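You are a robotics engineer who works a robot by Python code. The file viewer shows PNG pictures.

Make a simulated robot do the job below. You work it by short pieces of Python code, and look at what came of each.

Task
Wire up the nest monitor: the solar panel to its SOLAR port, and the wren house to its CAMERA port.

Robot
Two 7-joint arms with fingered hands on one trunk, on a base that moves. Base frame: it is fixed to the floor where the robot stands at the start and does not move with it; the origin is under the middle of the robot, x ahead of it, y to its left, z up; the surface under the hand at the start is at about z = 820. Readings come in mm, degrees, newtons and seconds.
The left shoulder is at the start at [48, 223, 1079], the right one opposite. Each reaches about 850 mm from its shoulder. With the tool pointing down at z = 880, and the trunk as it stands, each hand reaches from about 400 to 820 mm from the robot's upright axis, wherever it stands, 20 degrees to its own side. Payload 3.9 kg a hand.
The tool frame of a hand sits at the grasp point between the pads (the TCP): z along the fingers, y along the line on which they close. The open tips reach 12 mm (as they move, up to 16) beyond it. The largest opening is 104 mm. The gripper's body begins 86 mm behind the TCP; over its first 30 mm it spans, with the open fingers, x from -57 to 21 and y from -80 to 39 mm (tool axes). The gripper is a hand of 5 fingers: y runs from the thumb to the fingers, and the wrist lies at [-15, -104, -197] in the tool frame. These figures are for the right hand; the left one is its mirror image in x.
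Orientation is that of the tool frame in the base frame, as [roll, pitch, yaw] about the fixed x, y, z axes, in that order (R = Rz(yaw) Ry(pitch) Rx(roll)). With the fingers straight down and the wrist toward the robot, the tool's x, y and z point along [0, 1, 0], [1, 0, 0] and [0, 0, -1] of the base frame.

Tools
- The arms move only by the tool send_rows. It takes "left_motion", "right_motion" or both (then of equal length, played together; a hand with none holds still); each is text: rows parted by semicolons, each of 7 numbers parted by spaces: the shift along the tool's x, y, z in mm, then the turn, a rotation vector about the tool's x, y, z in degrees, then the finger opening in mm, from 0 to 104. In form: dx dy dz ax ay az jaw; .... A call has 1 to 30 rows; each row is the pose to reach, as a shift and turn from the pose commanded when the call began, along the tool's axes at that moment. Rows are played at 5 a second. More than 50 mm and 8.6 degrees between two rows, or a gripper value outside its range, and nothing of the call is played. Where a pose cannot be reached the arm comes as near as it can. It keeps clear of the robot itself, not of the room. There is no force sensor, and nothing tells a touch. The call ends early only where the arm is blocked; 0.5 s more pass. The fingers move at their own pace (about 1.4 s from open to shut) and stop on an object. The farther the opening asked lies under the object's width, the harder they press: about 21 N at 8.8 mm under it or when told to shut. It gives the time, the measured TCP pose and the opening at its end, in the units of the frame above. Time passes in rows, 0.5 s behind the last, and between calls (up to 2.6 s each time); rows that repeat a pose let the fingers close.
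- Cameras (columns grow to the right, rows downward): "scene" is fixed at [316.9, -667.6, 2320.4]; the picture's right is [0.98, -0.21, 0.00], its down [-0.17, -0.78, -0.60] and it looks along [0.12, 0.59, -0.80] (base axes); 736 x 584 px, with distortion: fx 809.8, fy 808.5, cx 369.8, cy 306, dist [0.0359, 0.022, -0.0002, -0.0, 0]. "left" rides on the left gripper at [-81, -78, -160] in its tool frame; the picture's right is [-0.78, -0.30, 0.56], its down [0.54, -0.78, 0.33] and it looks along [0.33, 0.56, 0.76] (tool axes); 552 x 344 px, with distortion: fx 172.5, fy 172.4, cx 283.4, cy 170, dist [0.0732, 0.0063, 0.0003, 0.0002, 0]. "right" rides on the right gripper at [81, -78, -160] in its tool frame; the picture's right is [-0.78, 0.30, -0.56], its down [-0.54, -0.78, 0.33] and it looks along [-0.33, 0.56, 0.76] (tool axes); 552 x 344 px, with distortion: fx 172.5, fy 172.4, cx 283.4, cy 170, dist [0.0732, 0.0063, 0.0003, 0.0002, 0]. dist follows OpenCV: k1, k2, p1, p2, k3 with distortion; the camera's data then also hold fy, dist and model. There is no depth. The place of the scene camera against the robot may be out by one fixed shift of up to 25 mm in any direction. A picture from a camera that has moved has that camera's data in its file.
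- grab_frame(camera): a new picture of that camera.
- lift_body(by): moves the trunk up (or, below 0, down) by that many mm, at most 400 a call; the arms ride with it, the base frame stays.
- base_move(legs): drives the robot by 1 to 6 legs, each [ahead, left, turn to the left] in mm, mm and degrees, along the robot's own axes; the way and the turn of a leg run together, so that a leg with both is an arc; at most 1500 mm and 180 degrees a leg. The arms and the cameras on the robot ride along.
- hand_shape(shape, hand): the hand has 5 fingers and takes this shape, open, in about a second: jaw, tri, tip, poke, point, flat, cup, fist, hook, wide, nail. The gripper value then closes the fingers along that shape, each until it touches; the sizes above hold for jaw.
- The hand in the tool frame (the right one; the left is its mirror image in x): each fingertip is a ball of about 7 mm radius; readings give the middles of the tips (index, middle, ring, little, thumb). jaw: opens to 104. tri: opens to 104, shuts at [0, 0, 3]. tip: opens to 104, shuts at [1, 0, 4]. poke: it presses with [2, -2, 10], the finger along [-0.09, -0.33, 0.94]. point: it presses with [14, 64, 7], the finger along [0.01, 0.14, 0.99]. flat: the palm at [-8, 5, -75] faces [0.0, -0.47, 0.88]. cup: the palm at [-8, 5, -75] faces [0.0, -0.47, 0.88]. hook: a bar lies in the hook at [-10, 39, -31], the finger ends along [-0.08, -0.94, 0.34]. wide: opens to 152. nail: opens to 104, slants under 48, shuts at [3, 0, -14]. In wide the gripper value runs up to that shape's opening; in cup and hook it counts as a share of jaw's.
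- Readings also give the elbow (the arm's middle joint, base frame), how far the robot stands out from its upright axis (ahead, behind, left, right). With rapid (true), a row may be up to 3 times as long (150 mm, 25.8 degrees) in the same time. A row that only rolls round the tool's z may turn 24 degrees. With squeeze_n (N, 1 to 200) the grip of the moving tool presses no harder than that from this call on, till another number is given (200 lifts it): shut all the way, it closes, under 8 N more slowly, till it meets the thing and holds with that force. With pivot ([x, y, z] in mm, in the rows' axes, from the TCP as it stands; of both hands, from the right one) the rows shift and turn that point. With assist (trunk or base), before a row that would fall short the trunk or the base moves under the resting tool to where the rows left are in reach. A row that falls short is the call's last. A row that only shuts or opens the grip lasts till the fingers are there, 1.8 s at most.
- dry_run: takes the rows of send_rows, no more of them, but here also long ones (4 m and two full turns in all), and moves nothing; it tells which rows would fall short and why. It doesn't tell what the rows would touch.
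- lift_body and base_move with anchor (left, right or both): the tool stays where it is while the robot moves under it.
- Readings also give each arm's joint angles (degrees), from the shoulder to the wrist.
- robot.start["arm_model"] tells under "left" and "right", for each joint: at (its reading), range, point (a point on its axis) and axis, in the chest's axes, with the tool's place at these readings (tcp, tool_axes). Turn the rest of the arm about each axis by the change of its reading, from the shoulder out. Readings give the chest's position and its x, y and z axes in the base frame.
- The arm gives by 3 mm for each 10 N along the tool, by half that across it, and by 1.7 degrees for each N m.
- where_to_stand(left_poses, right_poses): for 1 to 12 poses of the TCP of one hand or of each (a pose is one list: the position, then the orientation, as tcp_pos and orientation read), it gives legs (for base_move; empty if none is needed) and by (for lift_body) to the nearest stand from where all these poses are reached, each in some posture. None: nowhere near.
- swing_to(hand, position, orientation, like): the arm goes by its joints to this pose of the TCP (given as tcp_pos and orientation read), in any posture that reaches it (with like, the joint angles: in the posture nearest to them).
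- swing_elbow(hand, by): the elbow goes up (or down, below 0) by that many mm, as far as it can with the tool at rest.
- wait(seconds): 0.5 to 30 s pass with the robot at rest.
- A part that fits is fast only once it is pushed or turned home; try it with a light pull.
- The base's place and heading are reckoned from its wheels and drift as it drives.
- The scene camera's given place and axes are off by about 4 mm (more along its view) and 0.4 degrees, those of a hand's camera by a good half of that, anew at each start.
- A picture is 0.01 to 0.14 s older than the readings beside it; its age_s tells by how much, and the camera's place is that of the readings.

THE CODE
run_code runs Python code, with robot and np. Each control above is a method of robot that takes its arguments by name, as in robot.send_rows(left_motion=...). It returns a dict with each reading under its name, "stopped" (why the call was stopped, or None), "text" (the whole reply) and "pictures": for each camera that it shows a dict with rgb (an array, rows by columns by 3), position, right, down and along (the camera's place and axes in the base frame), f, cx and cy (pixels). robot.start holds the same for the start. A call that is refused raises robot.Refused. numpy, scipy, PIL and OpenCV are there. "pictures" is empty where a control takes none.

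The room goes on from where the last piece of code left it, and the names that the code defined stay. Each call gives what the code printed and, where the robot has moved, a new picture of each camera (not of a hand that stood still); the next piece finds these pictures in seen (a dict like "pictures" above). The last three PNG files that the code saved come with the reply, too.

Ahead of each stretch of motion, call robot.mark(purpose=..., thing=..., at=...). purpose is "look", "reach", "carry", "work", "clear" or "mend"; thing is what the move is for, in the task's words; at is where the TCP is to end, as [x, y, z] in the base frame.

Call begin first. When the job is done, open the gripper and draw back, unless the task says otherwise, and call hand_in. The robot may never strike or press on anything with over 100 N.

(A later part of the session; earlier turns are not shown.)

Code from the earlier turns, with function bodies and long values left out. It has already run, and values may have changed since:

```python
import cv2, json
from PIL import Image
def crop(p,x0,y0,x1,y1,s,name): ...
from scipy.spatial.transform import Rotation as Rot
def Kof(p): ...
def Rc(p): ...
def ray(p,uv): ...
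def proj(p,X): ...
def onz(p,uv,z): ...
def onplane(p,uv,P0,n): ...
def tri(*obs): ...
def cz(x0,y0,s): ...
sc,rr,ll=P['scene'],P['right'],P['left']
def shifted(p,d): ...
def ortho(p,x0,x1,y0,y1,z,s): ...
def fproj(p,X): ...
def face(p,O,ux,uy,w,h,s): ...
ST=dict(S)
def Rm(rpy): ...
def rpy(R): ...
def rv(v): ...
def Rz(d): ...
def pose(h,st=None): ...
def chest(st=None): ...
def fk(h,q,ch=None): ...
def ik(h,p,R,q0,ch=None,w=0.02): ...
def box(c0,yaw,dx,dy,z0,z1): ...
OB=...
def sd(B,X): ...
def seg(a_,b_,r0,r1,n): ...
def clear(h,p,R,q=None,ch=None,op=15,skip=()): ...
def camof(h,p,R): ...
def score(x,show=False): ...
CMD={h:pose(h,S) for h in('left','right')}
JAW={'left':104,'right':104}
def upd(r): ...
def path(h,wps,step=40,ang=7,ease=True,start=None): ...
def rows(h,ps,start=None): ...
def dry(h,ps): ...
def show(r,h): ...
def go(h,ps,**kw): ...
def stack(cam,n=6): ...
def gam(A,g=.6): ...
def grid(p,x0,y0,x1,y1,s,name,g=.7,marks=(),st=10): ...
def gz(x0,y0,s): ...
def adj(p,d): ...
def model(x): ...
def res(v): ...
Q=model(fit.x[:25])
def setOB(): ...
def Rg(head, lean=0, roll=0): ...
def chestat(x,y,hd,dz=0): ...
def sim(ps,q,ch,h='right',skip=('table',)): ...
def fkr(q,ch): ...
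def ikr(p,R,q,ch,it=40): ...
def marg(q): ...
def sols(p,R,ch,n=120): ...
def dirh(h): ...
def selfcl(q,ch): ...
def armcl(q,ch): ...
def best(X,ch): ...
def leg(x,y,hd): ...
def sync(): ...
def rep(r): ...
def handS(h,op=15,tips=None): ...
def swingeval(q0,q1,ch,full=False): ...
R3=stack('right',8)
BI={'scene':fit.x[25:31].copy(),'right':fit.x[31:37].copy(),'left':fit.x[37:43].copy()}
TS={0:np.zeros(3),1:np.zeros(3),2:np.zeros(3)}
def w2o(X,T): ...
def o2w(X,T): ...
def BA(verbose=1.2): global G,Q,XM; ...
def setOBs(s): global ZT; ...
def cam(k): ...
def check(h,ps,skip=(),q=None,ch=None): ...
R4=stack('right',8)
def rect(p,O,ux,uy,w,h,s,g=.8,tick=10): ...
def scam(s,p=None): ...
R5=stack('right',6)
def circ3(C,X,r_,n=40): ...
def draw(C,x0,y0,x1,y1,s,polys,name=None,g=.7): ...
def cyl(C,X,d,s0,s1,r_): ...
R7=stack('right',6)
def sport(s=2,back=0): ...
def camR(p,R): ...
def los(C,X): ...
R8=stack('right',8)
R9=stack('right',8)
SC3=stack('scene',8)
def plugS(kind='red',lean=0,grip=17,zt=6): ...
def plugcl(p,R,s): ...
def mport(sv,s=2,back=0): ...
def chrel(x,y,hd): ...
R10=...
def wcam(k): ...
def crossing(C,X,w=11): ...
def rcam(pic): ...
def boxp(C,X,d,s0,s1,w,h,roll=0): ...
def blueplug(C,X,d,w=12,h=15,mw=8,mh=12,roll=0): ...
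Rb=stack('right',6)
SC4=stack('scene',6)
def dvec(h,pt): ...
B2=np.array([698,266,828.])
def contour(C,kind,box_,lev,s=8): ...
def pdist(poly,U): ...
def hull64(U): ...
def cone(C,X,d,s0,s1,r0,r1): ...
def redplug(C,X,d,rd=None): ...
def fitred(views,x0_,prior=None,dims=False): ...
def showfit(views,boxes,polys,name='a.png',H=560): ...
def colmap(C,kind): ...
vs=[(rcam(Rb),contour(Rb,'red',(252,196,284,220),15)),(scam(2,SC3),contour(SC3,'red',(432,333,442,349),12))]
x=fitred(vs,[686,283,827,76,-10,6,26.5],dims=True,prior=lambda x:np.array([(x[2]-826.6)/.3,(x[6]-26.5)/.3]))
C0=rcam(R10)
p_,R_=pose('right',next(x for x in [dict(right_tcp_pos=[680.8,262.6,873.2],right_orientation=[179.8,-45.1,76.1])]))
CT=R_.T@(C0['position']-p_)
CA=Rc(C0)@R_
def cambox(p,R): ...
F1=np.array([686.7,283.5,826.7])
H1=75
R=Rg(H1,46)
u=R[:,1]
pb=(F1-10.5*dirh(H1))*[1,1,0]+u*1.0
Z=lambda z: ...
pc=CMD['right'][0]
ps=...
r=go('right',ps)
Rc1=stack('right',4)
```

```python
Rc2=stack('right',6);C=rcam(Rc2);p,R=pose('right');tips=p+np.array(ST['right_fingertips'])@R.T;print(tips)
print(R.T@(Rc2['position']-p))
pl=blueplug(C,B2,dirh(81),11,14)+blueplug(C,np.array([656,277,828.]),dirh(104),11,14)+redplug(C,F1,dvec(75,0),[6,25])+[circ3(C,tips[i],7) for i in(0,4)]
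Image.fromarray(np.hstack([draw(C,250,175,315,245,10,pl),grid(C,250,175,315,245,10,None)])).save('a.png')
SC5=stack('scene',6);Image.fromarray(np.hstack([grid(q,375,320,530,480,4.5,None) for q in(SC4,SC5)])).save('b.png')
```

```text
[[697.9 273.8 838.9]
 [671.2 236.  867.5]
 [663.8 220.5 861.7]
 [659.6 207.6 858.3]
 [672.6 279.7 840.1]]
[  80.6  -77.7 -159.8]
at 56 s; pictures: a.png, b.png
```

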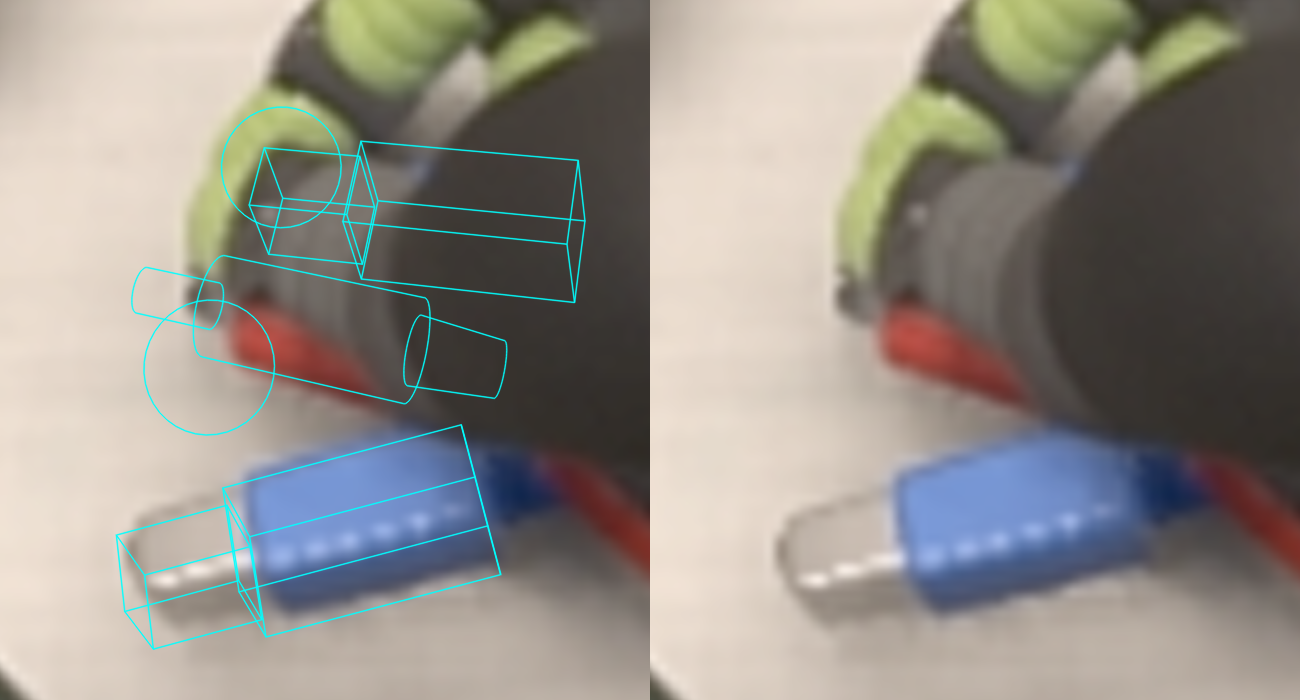

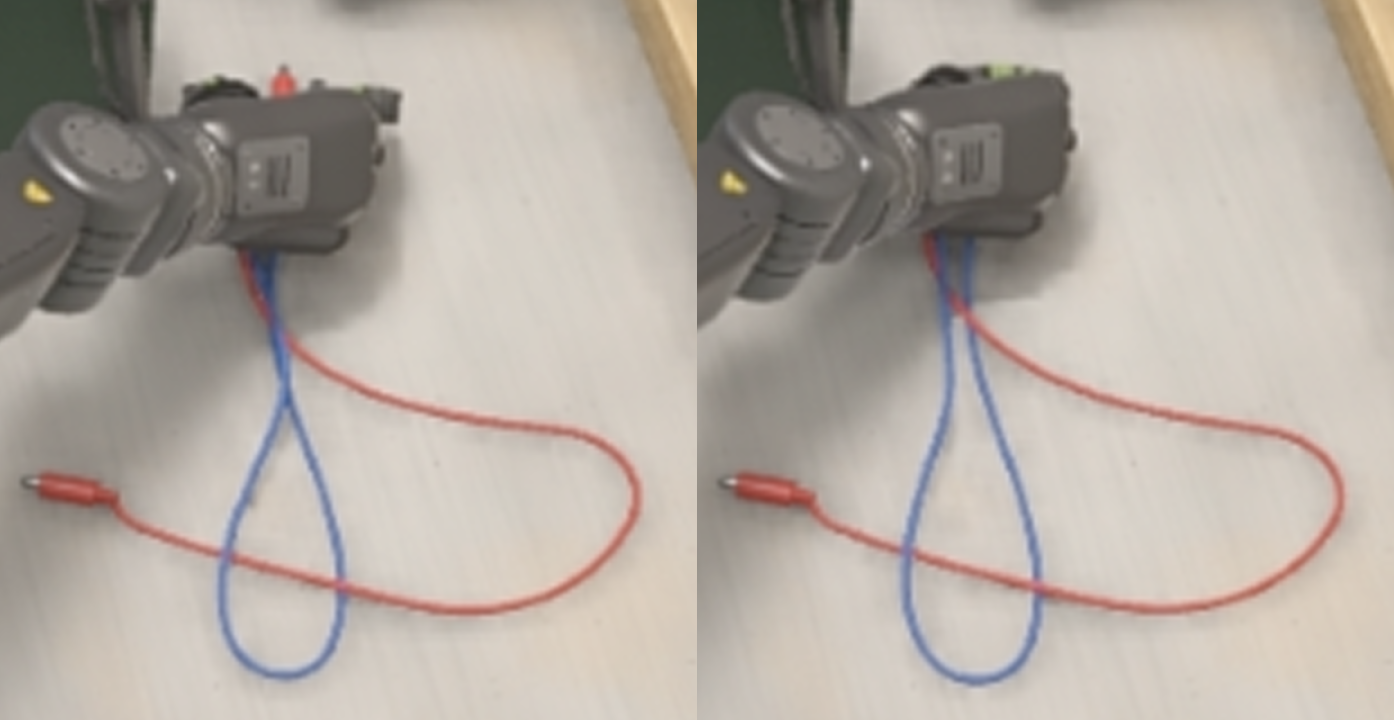

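```python
p,R=CMD['right'];u=R[:,1];p0=p*[1,1,0]-3*dirh(H1)-2*u
ps=[(p0+Z(840),R,0),(p0+Z(838),R,0),(p0+Z(837.5),R,10),(p0+Z(836.5),R,18),(p0+u*1.5+Z(835),R,26),(p0+u*3.5+Z(834),R,33),(p0+u*5+Z(833.5),R,38),(p0+u*5+Z(833.5),R,38)]
r=go('right',ps);print(r['right_fingertips'])
Rd=stack('right',6);grid(Rd,230,160,330,250,9,'a.png')
Image.fromarray(rect(rcam(Rd),[680,265,827],[0,-1,0],[1,0,0],(-40,30),(-45,50),8,tick=10)).save('b.png')
```

```text
t 58.6 stopped: None tcp [687.0, 269.3, 833.2] [179.9, -45.9, 75.1] open 40.3 q [33.3, 65.8, -70.2, 88.2, -14.8, -9.5, 147.8] elbow [344.1, 4.4, 1131.1]
  meas-cmd [-0.1 -0.1 -0.3] [-0.1 -0.   0. ]
[[0.5, 26.1, 4.4], [-8.7, -4.3, -46.7], [-24.6, -7.5, -54.8], [-36.5, -8.4, -62.3], [0.1, -26.7, 2.3]]
at 59 s; pictures: scene, right, a.png, b.png
```

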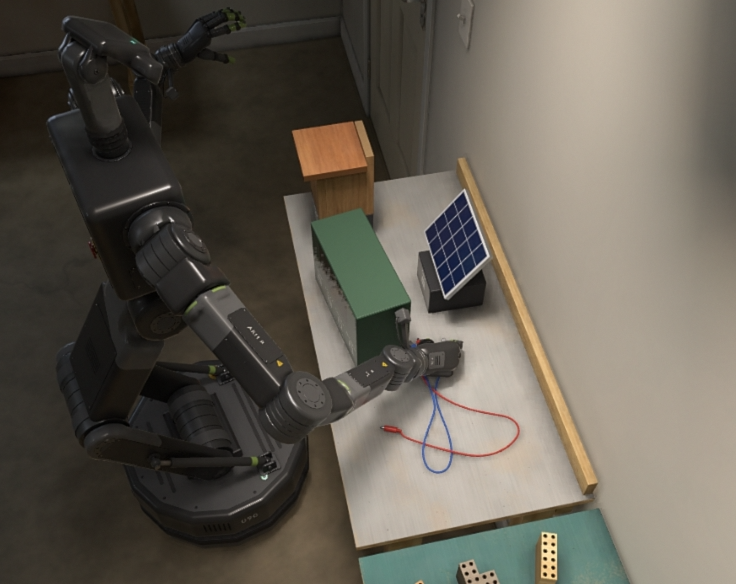

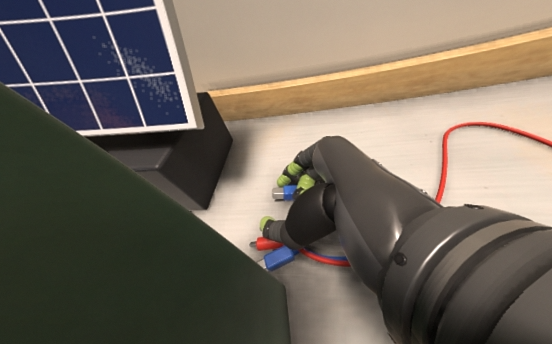

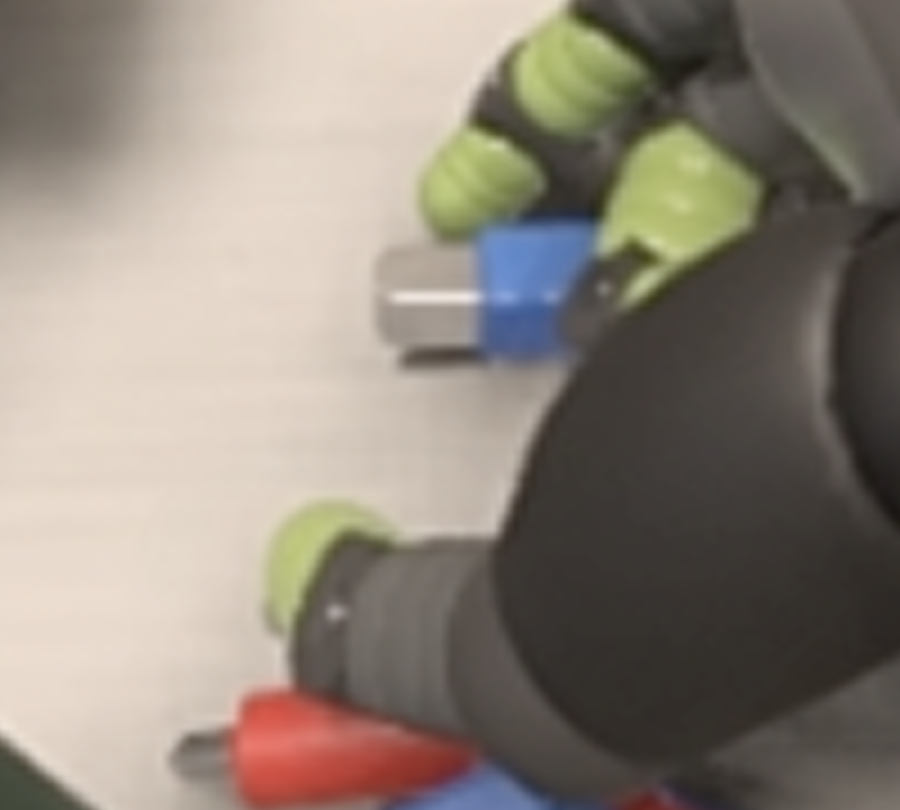

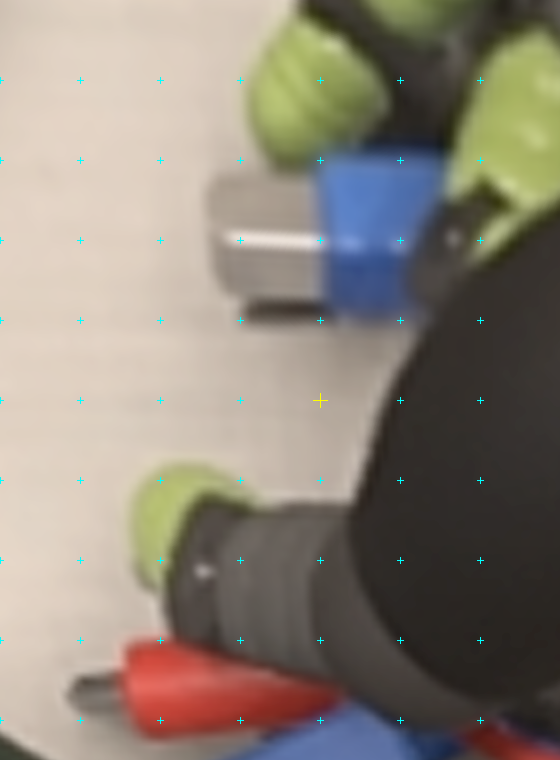

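```python
p,R=CMD['right']
ps=[(p+Z(8),R,42),(p+Z(22)+[-2,-2,0],R,44),(p+Z(34)+[-8,-4,0],Rg(80,46),50),(p+Z(40)+[-20,-4,0],Rg(87,46),60),(p+Z(40)+[-30,-2,0],Rg(93,46),66)]
check('right',ps);print([cambox(p_,R_) for p_,R_,j in ps])
r=go('right',ps)
Re=stack('right',6);grid(Re,220,150,340,290,7,'a.png');SC6=stack('scene',6)
Image.fromarray(np.hstack([rect(q,[650,265,827],[0,-1,0],[1,0,0],(-50,45),(-45,70),7,tick=10) for q in(rcam(Re),scam(2,SC6))])).save('b.png')
```

```text
[687.1 269.4 841.5] 42 [ 35.  67. -72.  90. -13. -10. 147.] 0.0 290 {'table': (11, 8), 'mon': (5, 49)}
[685.1 267.4 855.5] 44 [ 38.  69. -74.  92. -11. -11. 147.] 0.0 292 {'table': (25, 8), 'mon': (11, 49)}
[679.1 265.4 867.5] 50 [ 42.  71. -78.  92.  -9.  -5. 144.] 0.0 301 {'table': (37, 8), 'mon': (15, 11)}
[667.1 265.4 873.5] 60 [ 45.  73. -82.  91. -10.   3. 142.] 0.0 310 {'mon': (7, 9)}
[657.1 267.4 873.5] 66 [ 47.  73. -83.  89. -12.  10. 141.] 0.0 316 {'mon': (-3, 9)}
[{'mon': 9.9}, {'mon': 11.6}, {'mon': 24.0}, {'mon': 36.5}, {}]
t 60.0 stopped: None tcp [661.4, 266.4, 873.9] [179.9, -46.0, 92.9] open 60.2 q [48.8, 72.7, -85.3, 88.5, -10.1, 10.2, 140.0] elbow [349.9, -14.3, 1178.0]
  meas-cmd [ 4.3 -1.   0.4] [ 0.  -0.1 -0.2]
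at 60 s; pictures: scene, right, a.png, b.png
```

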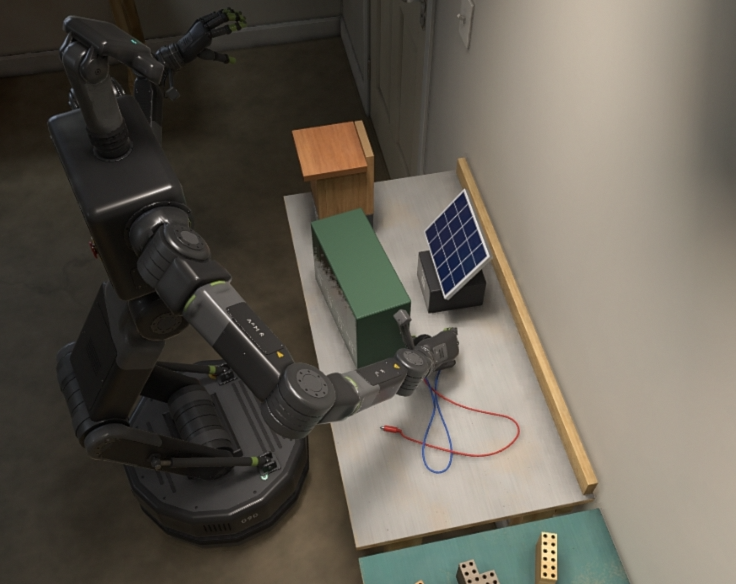

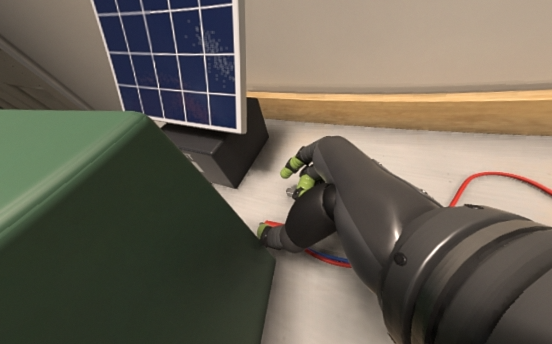

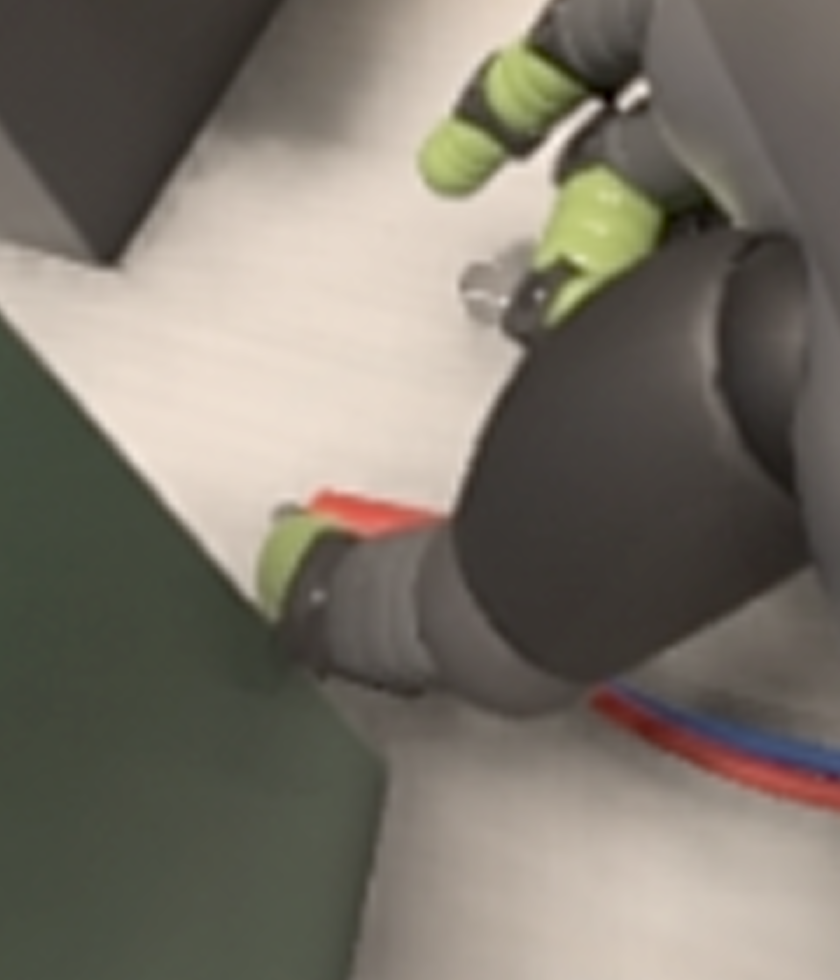

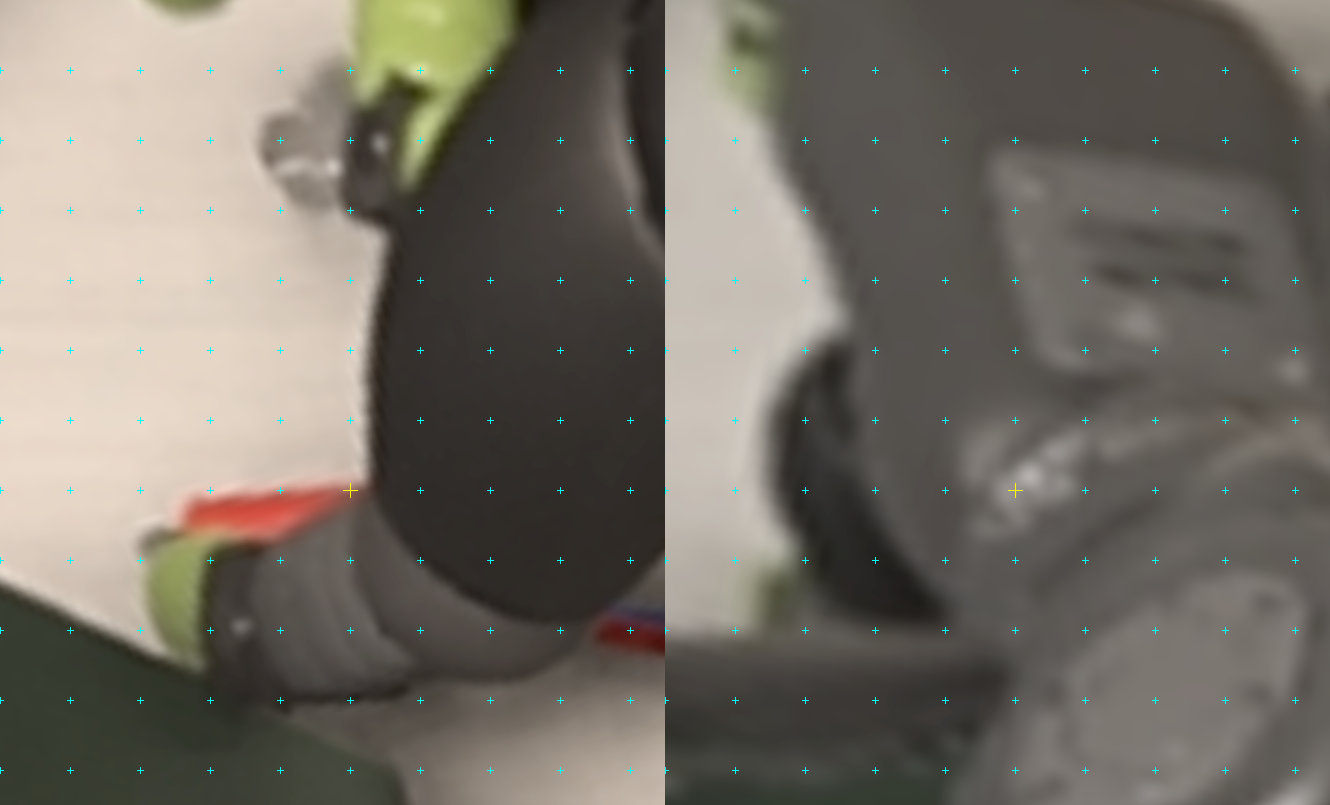

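```python
def mincl(h,ps,skip=('table',),plug=None,start=None):
    q=np.array(ST[h+'_joint angles']);ch=chest();w={}
    prev=(*(start or CMD[h]),JAW[h])
    for i,(p,R,j) in enumerate(ps):
        for t in(.33,.67,1):
            pp=prev[0]+(p-prev[0])*t;RR=Rot.from_rotvec(Rot.from_matrix(R@prev[1].T).as_rotvec()*t).as_matrix()@prev[1];jj=max(j,prev[2]) if plug is None else 8
            if t==1: q,e=ikr(pp,RR,q,ch);w['ik']=min(w.get('ik',(0,0)),(-round(e,1),i))
            cl={k:v[0] for k,v in clear(h,pp,RR,q if t==1 else None,ch,op=jj,skip=skip).items()}
            if plug is not None:
                for k,v in plugcl(pp,RR,plug).items():
                    if k not in skip: cl['plug-'+k]=v
            for k,v in cl.items(): w[k]=min(w.get(k,(99,0)),(v,i))
        prev=(p,R,j)
    print('clearances',w,'end q',q.round());return w
def safe(ps,lim=5,**kw):
    w=mincl('right',ps,**kw);ok=all(v[0]>=lim for k,v in w.items() if k!='ik')
    d=dry('right',ps)
    if not d.startswith('every row'): print(d);ok=False
    if not ok: print('NOT MOVING')
    return ok
_h=handS
def handS(h,op=15,tips=None):
    s=_h(h,op);s[49]=[79 if h=='right' else -79,-85,-169,17];return s
p,R=CMD['right']
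r=go('right',[(p+[6,0,0],R,40),(p+[9,0,0],R,22),(p+[9,0,0],R,20)])
Rf=stack('right',6);grid(Rf,220,150,340,290,7,'a.png');SC6=stack('scene',6)
Image.fromarray(np.hstack([rect(q,[650,265,827],[0,-1,0],[1,0,0],(-50,45),(-45,70),7,tick=10) for q in(rcam(Rf),rcam(Rd))])).save('b.png')
Image.fromarray(np.hstack([draw(scam(2,q),290,190,430,380,4,[fproj(scam(2),w2o([Q[k] for k in('mtnf','mtnb','mtfb','mtff','mtnf','mbnf','mbnb')],TS[2]))]) for q in(SC3,SC6)])).save('c.png')
```

```text
t 61.8 stopped: None tcp [665.5, 267.9, 873.2] [-179.7, -45.9, 92.7] open 18.1 q [50.4, 71.6, -86.6, 86.8, -10.8, 11.0, 141.2] elbow [354.0, -5.5, 1175.9]
  meas-cmd [-0.6  0.5 -0.3] [-0.1  0.2 -0.1]
at 62 s; pictures: scene, right, a.png, b.png, c.png
```

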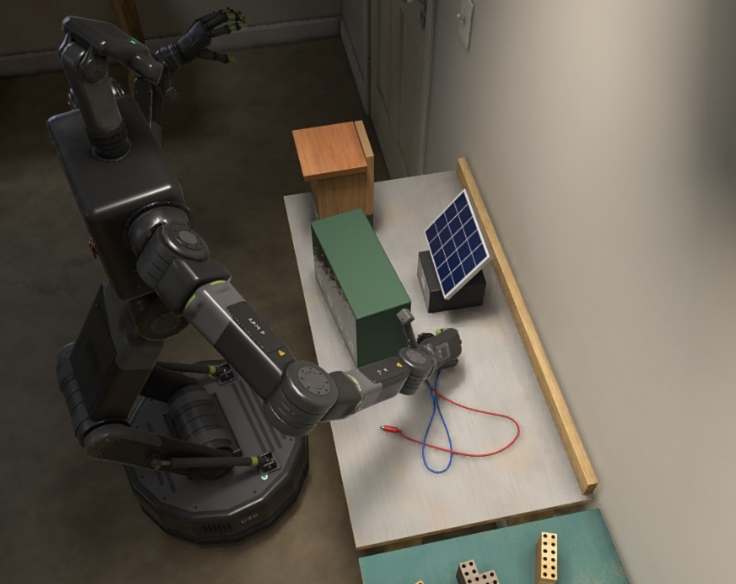

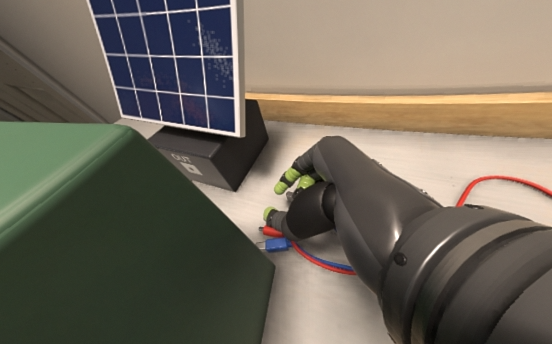

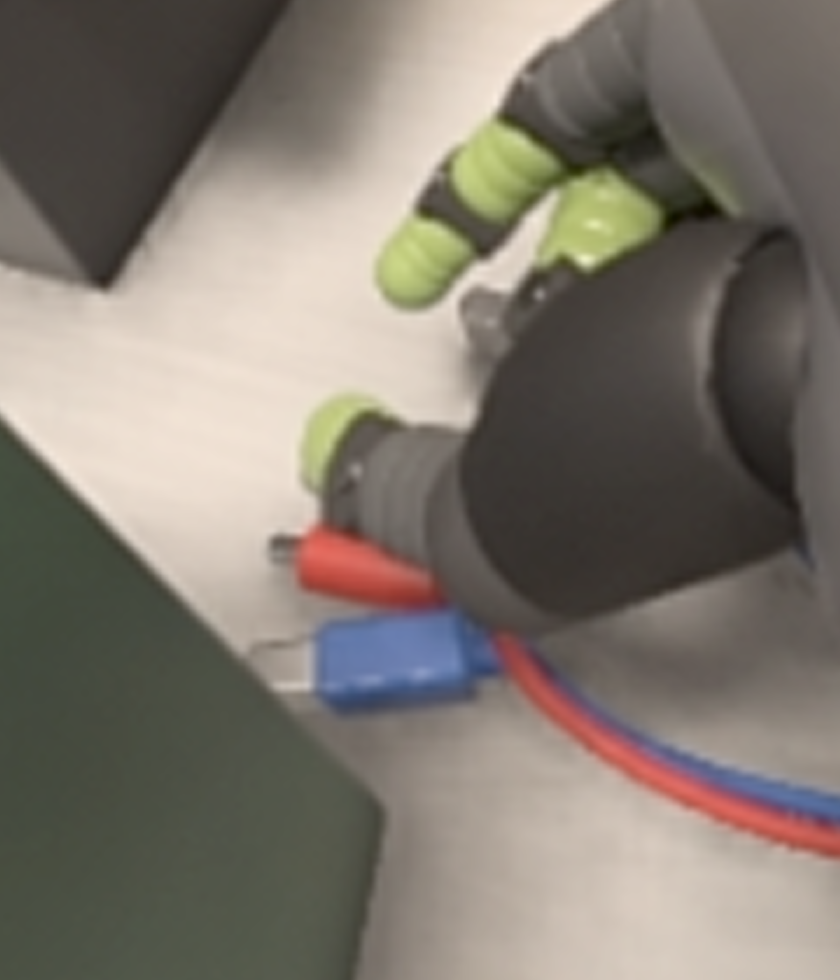

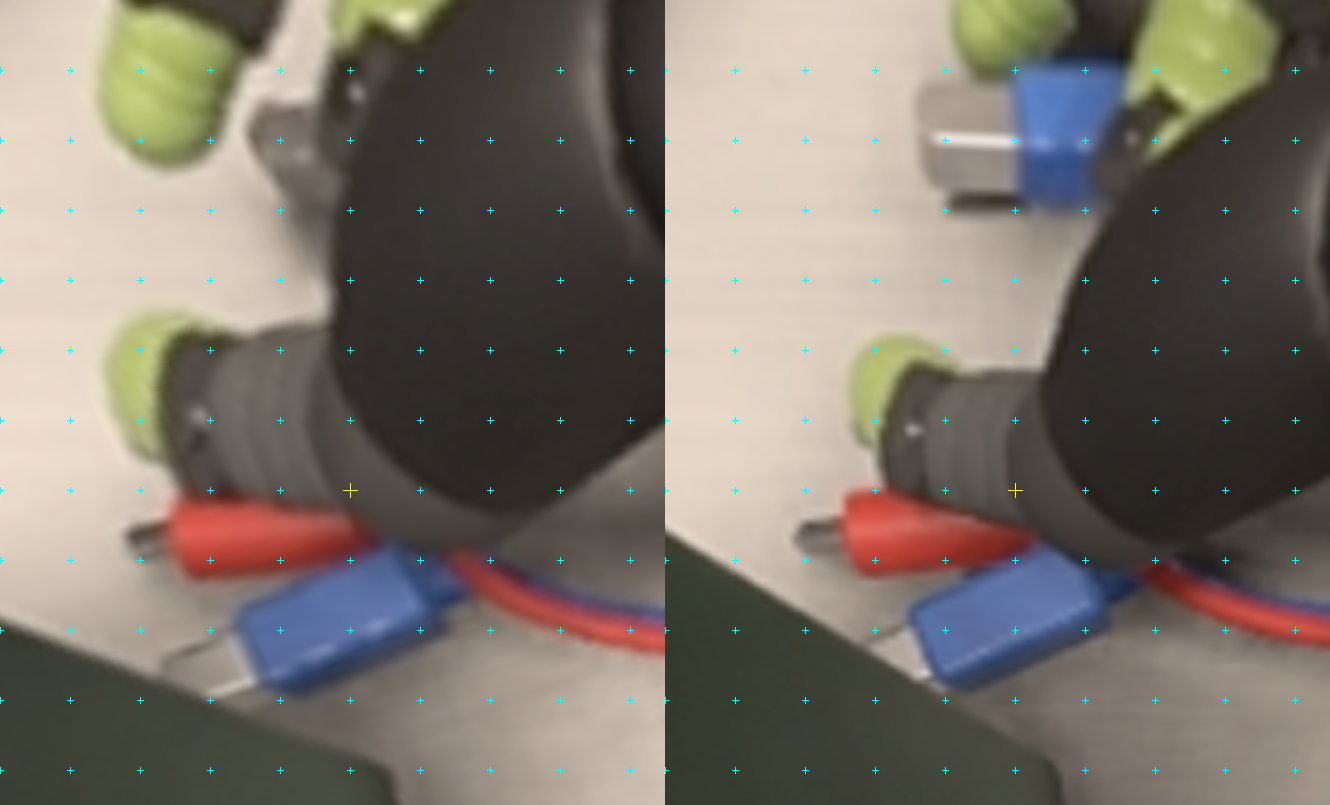

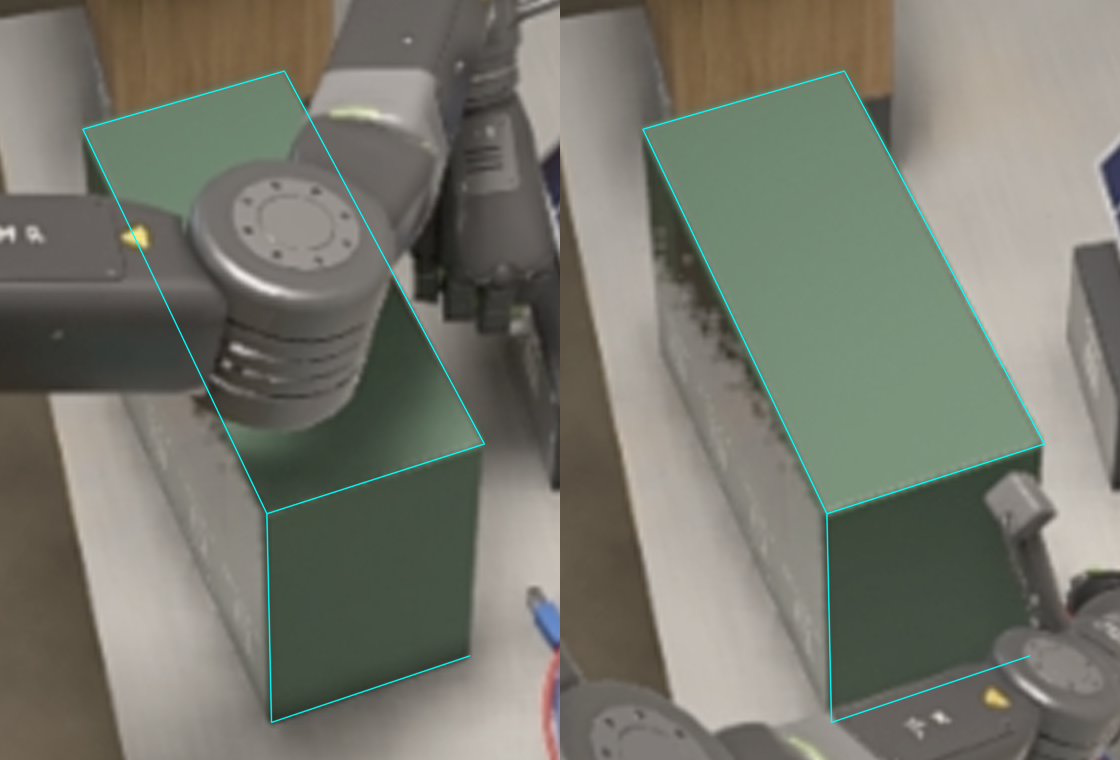

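```python
def toolcam(pic):
    q=dict(pic);C=rcam(pic);q['position']=np.array([80.6,-78,-159.5])+CA.T@BI['right'][:3];q['right'],q['down'],q['along']=CA;return q
ims=[]
for pic,op in((Rf,19),(R7,8)):
    C=toolcam(pic);im=rect(C,[0,0,0],[0,1,0],[0,0,-1],(-90,60),(-20,100),4.5,g=.5)
    for s in handS('right',op)[:16]: cv2.circle(im,(int((s[1]+90)*4.5),int((100+s[2])*4.5)),int(s[3]*4.5),(255,255,0),1)
    ims.append(im)
Image.fromarray(np.hstack(ims)).save('a.png')
```

```text
at 62 s; pictures: a.png
```

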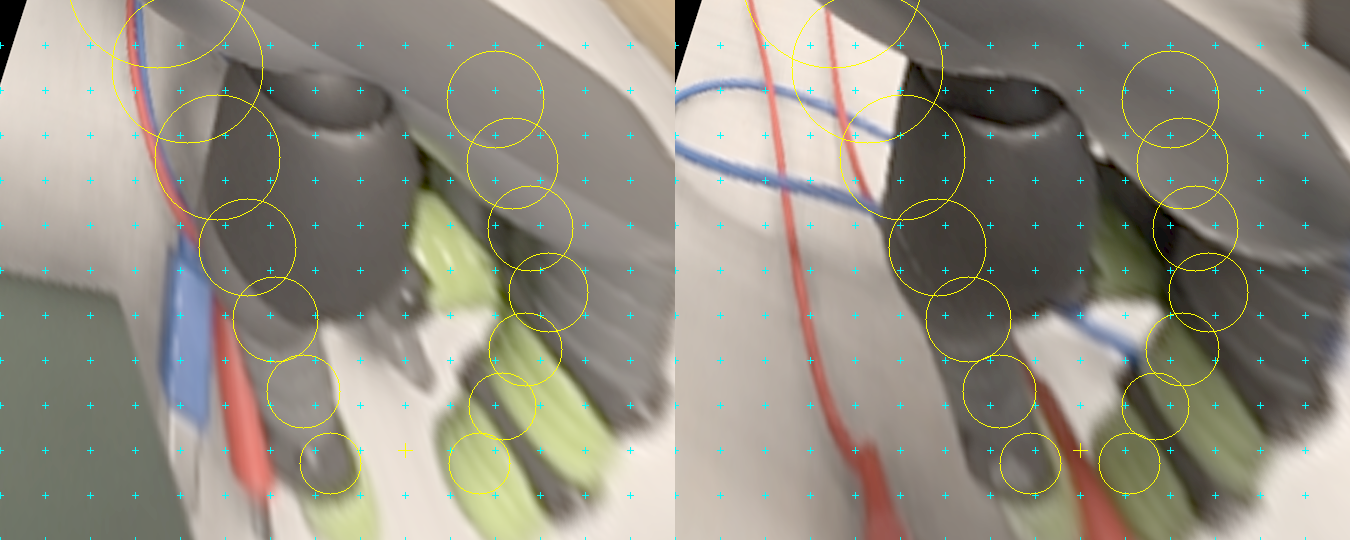

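```python
_h2=handS
def handS(h,op=15,tips=None):
    s=_h2(h,op);g=op/2+7;s[8,3]=7.5;s[9]=[0,-g-5,-5,8.5];return s
def thumbpose(T,hd,op,ln=46):
    R=Rg(hd,ln);return (np.array(T,float)-R@[0,-(op/2+7.3),2.3],R,op)
w0=thumbpose([632,296,856],120,20);w1=thumbpose([630.5,297,829.7],120,20);w2=thumbpose([631.5,286,829.7],112,20);w3=thumbpose([633,275,829.5],104,20)
ps1=path('right',[w0,thumbpose([630.5,297,840],120,20),w1],step=14,ang=7);ps2=path('right',[w2,w3],start=w1[:2],step=6,ang=4)
check('right',ps1+ps2);print(cambox(*w3[:2]),safe(ps1+ps2,3))
```

```text
[663.2 273.5 873.3] 20 [ 51.  71. -87.  86. -12.  13. 141.] 0.0 316 {'mon': (17, 10)}
[658.1 284.3 871.6] 20 [ 53.  69. -89.  83. -14.  19. 141.] 0.0 316 {'mon': (12, 11)}
[653.6 293.6 868.3] 20 [ 55.  67. -90.  80. -16.  25. 140.] 0.0 316 {'table': (37, 8), 'mon': (9, 11), 'panel': (36, 3)}
[650.2 299.9 863.7] 20 [ 56.  64. -90.  75. -18.  32. 138.] 0.0 310 {'table': (33, 8), 'mon': (9, 11), 'panel': (33, 5)}
[647.9 303.1 858. ] 20 [ 56.  61. -91.  69. -19.  40. 136.] 0.0 304 {'table': (27, 8), 'mon': (11, 11), 'panel': (31, 5)}
[646.5 304.1 846.4] 20 [ 55.  59. -90.  67. -19.  40. 134.] 0.0 300 {'table': (15, 8), 'mon': (10, 11), 'panel': (36, 6)}
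[646.3 304.2 836.1] 20 [ 54.  58. -90.  65. -18.  41. 132.] 0.0 297 {'table': (5, 8), 'mon': (10, 11)}
[646.3 304.2 831.3] 20 [ 53.  58. -89.  64. -17.  41. 132.] 0.0 295 {'table': (0, 8), 'mon': (10, 11)}
[646.7 301.2 831.3] 20 [ 52.  59. -89.  66. -17.  39. 132.] 0.0 297 {'table': (0, 8), 'mon': (9, 11)}
[647.5 295.6 831.3] 20 [ 51.  60. -88.  68. -15.  35. 132.] 0.0 301 {'table': (0, 8), 'mon': (9, 11)}
[648.3 290.1 831.3] 20 [ 50.  62. -87.  71. -14.  32. 132.] 0.0 304 {'table': (0, 8), 'mon': (8, 10)}
[649.1 284.5 831.2] 20 [ 48.  63. -86.  73. -12.  28. 132.] 0.0 307 {'table': (0, 8), 'mon': (7, 10)}
[649.8 279.8 831.1] 20 [ 47.  65. -85.  75. -10.  26. 131.] 0.0 310 {'table': (0, 8), 'mon': (8, 10)}
[650.2 277.6 831.1] 20 [ 46.  65. -85.  76. -10.  24. 131.] 0.0 311 {'table': (0, 8), 'mon': (9, 10)}
clearances {'mon': (7, 11), 'ik': (0, 0), 'panel': (31, 4)} end q [ 46.  65. -85.  76. -10.  24. 131.]
{} True
at 62 s; pictures: scene
```

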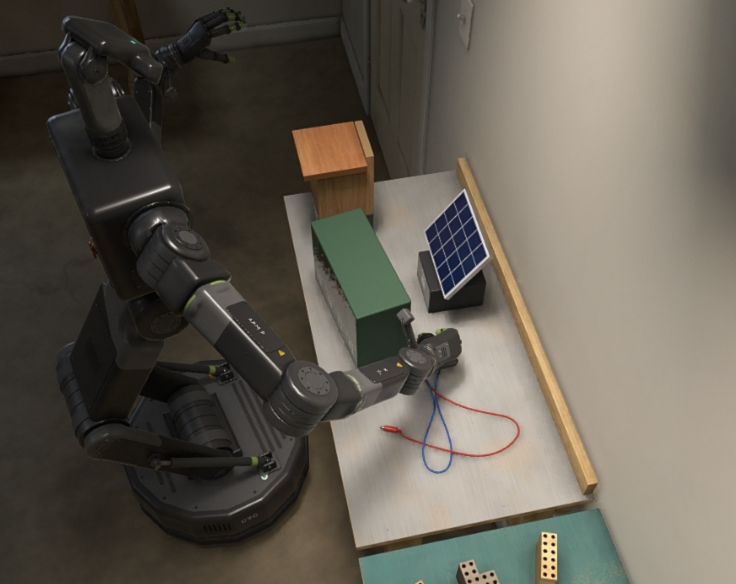

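```python
p_,R_=np.array([662.7,416.6,924.7]),Rm([-176,.1,-1.4]);C=scam(2,SC3);gg=gz(340,180,4)
for yt in(25,40):
    print(yt,[(R_.T@(onplane(C,gg(*u),p_+R_@[0,yt,0],R_[:,1])-p_)).round().tolist() for u in((295,372),(260,362),(228,341),(212,320))])
OB['blue2']=box((690,238),-5,15,42,820,835)
for ln in(46,40,36):
    w=[thumbpose([630.5,297,829.7],124,20,ln),thumbpose([632,286,829.7],116,20,ln),thumbpose([633.5,275,829.5],107,20,ln)]
    print(ln,[({k:v for k,v in clear('right',p,R,op=j).items() if k in('mon','blue2','panel')},cambox(p,R)) for p,R,j in w])
grid(SC3,385,235,440,290,16,'a.png',g=.5)
```

```text
25 [[-8.0, 25.0, -12.0], [-28.0, 25.0, -27.0], [-47.0, 25.0, -51.0], [-57.0, 25.0, -73.0]]
40 [[-13.0, 40.0, -35.0], [-33.0, 40.0, -49.0], [-51.0, 40.0, -73.0], [-61.0, 40.0, -94.0]]
46 [({'mon': (12, 11), 'blue2': (-9, 30)}, {'mon': 33.2}), ({'mon': (10, 10), 'blue2': (-9, 30)}, {'mon': 39.5}), ({'mon': (10, 10), 'blue2': (1, 24)}, {})]
40 [({'mon': (10, 11), 'panel': (36, 7), 'blue2': (-2, 30)}, {'mon': 16.0}), ({'mon': (9, 11), 'blue2': (-2, 30)}, {'mon': 21.5}), ({'mon': (9, 10), 'blue2': (5, 30)}, {'mon': 25.1})]
36 [({'mon': (9, 11), 'panel': (33, 7), 'blue2': (2, 30)}, {'mon': 4.4}), ({'mon': (7, 11), 'blue2': (2, 30)}, {'mon': 9.2}), ({'mon': (7, 10), 'blue2': (7, 30)}, {'mon': 12.5})]
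at 62 s; pictures: a.png
```

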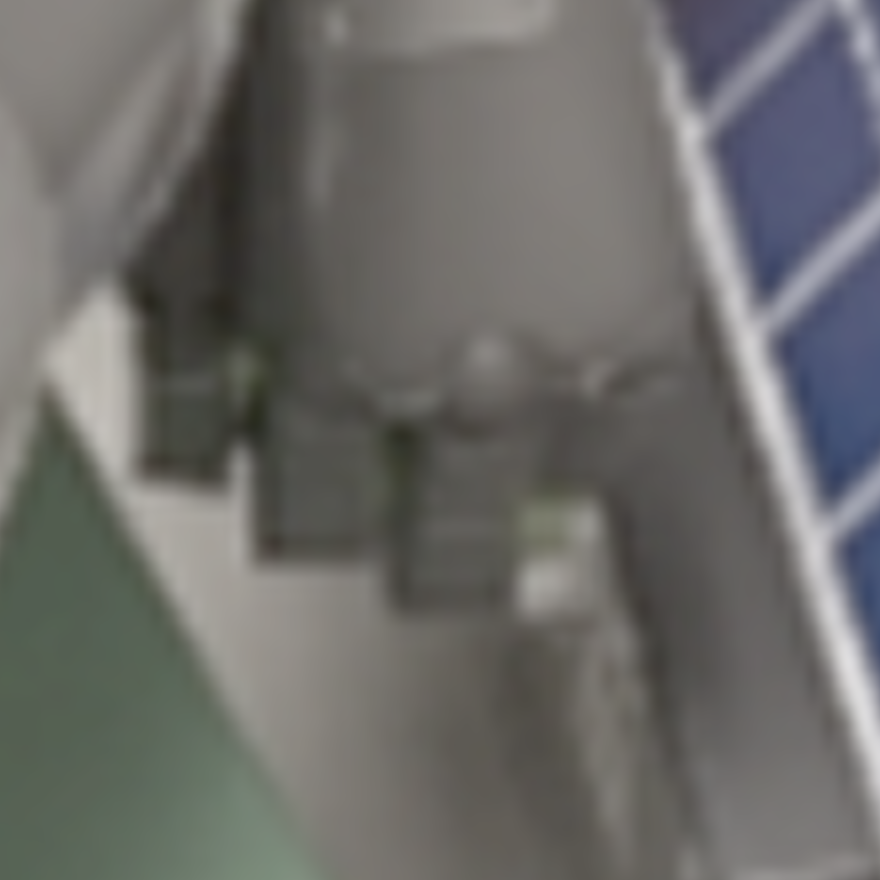

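```python
del OB['blue2'];LN=39
w1=thumbpose([630.5,297,830],122,20,LN)
ps1=path('right',[thumbpose([632,296,856],122,20,LN),thumbpose([630.5,297,840],122,20,LN),w1],step=14,ang=7)
robot.mark(purpose='mend',thing='dropped red cable plug',at=[650,277,831])
if safe(ps1,4):
    r=go('right',ps1);print(r['right_fingertips'])
    Rg1=stack('right',6);grid(Rg1,230,160,330,260,9,'a.png')
    Image.fromarray(rect(rcam(Rg1),[650,265,827],[0,-1,0],[1,0,0],(-60,35),(-45,50),8,tick=10)).save('b.png')
```

```text
clearances {'mon': (8, 2), 'ik': (0, 0), 'panel': (26, 4)} end q [ 58.  59. -95.  70. -23.  35. 134.]
t 63.9 stopped: None tcp [647.0, 304.5, 834.6] [179.6, -38.4, 122.1] open 18.8 q [56.6, 59.9, -91.5, 70.7, -26.6, 34.9, 135.9] elbow [399.4, 38.1, 1154.8]
  meas-cmd [ 1.1 -0.4  2.8] [-0.3 -0.6 -0.1]
[[-0.4, 17.1, 3.3], [-7.4, -3.6, -46.8], [-24.6, -7.5, -54.8], [-36.5, -8.4, -62.3], [0.0, -18.4, 3.4]]
at 64 s; pictures: scene, right, a.png, b.png
```

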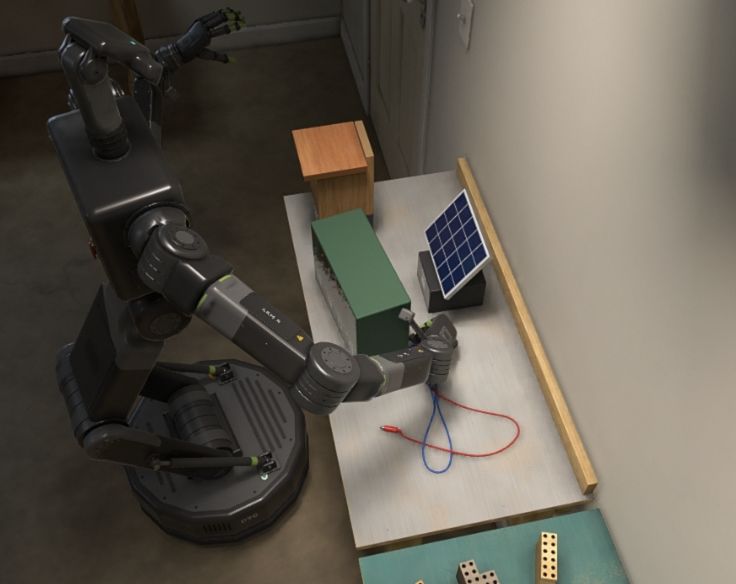

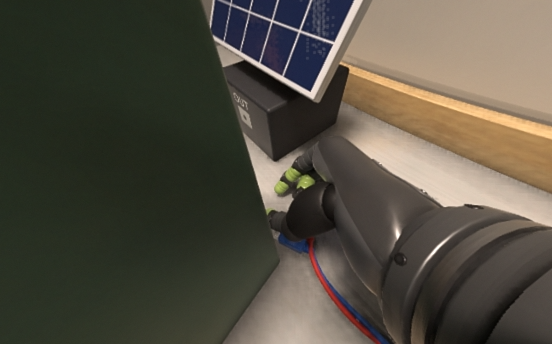

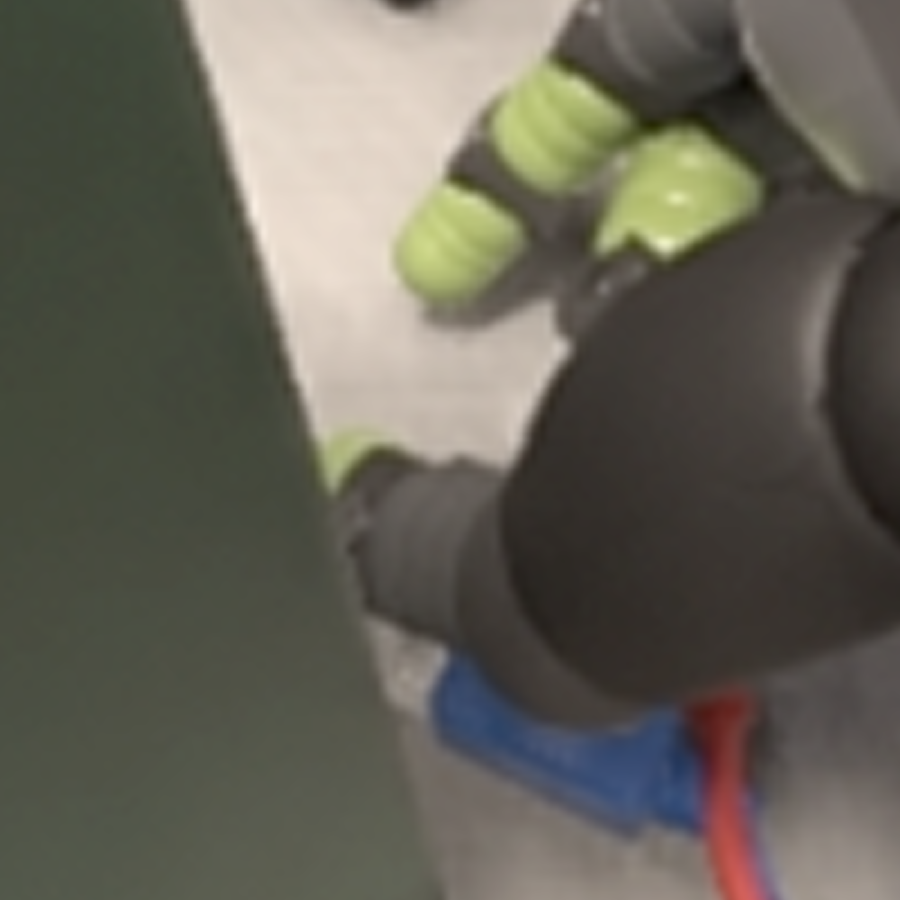

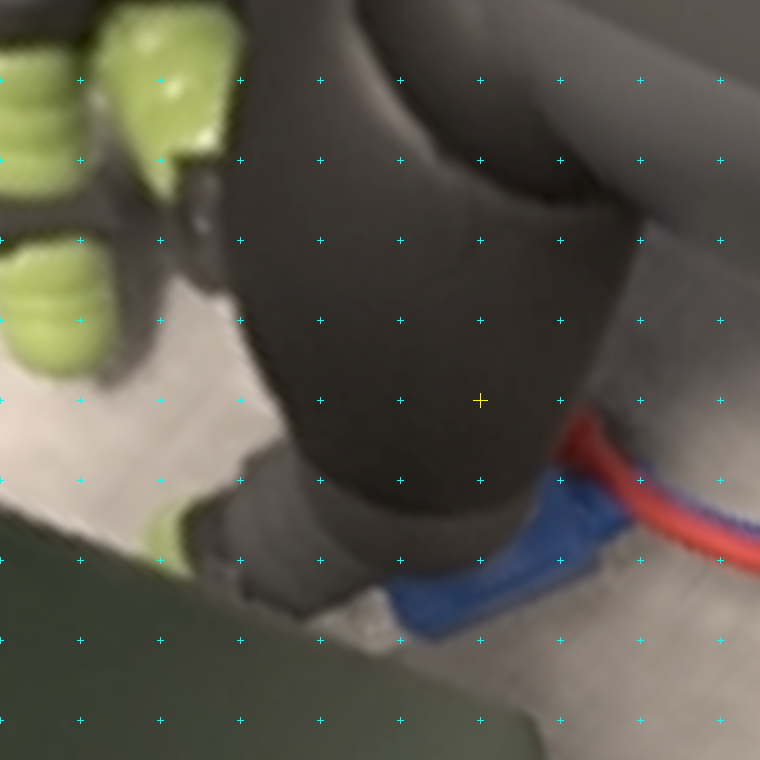

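```python
w2=thumbpose([632.5,286,830],114,20,LN);w3=thumbpose([634,275,829.3],105,20,LN)
ps2=path('right',[w2,w3],step=6,ang=4)
if safe(ps2,4):
    r=go('right',ps2);print(r['right_fingertips'])
    Rg2=stack('right',6);grid(Rg2,230,160,330,260,9,'a.png')
    Image.fromarray(rect(rcam(Rg2),[650,265,827],[0,-1,0],[1,0,0],(-60,35),(-45,50),8,tick=10)).save('b.png')
```

```text
clearances {'mon': (7, 1), 'panel': (37, 0), 'ik': (0, 0)} end q [ 52.  66. -90.  80. -22.  18. 141.]
t 65.6 stopped: None tcp [652.0, 279.0, 833.0] [-179.9, -38.9, 104.7] open 18.7 q [52.6, 66.6, -90.8, 80.4, -21.9, 17.8, 140.9] elbow [373.5, 7.5, 1161.4]
  meas-cmd [0.9 0.9 1.9] [-0.1  0.1 -0.2]
[[-0.4, 17.1, 3.3], [-7.4, -3.6, -46.8], [-24.6, -7.5, -54.8], [-36.5, -8.4, -62.3], [1.3, -17.5, 3.0]]
at 66 s; pictures: scene, right, a.png, b.png
```

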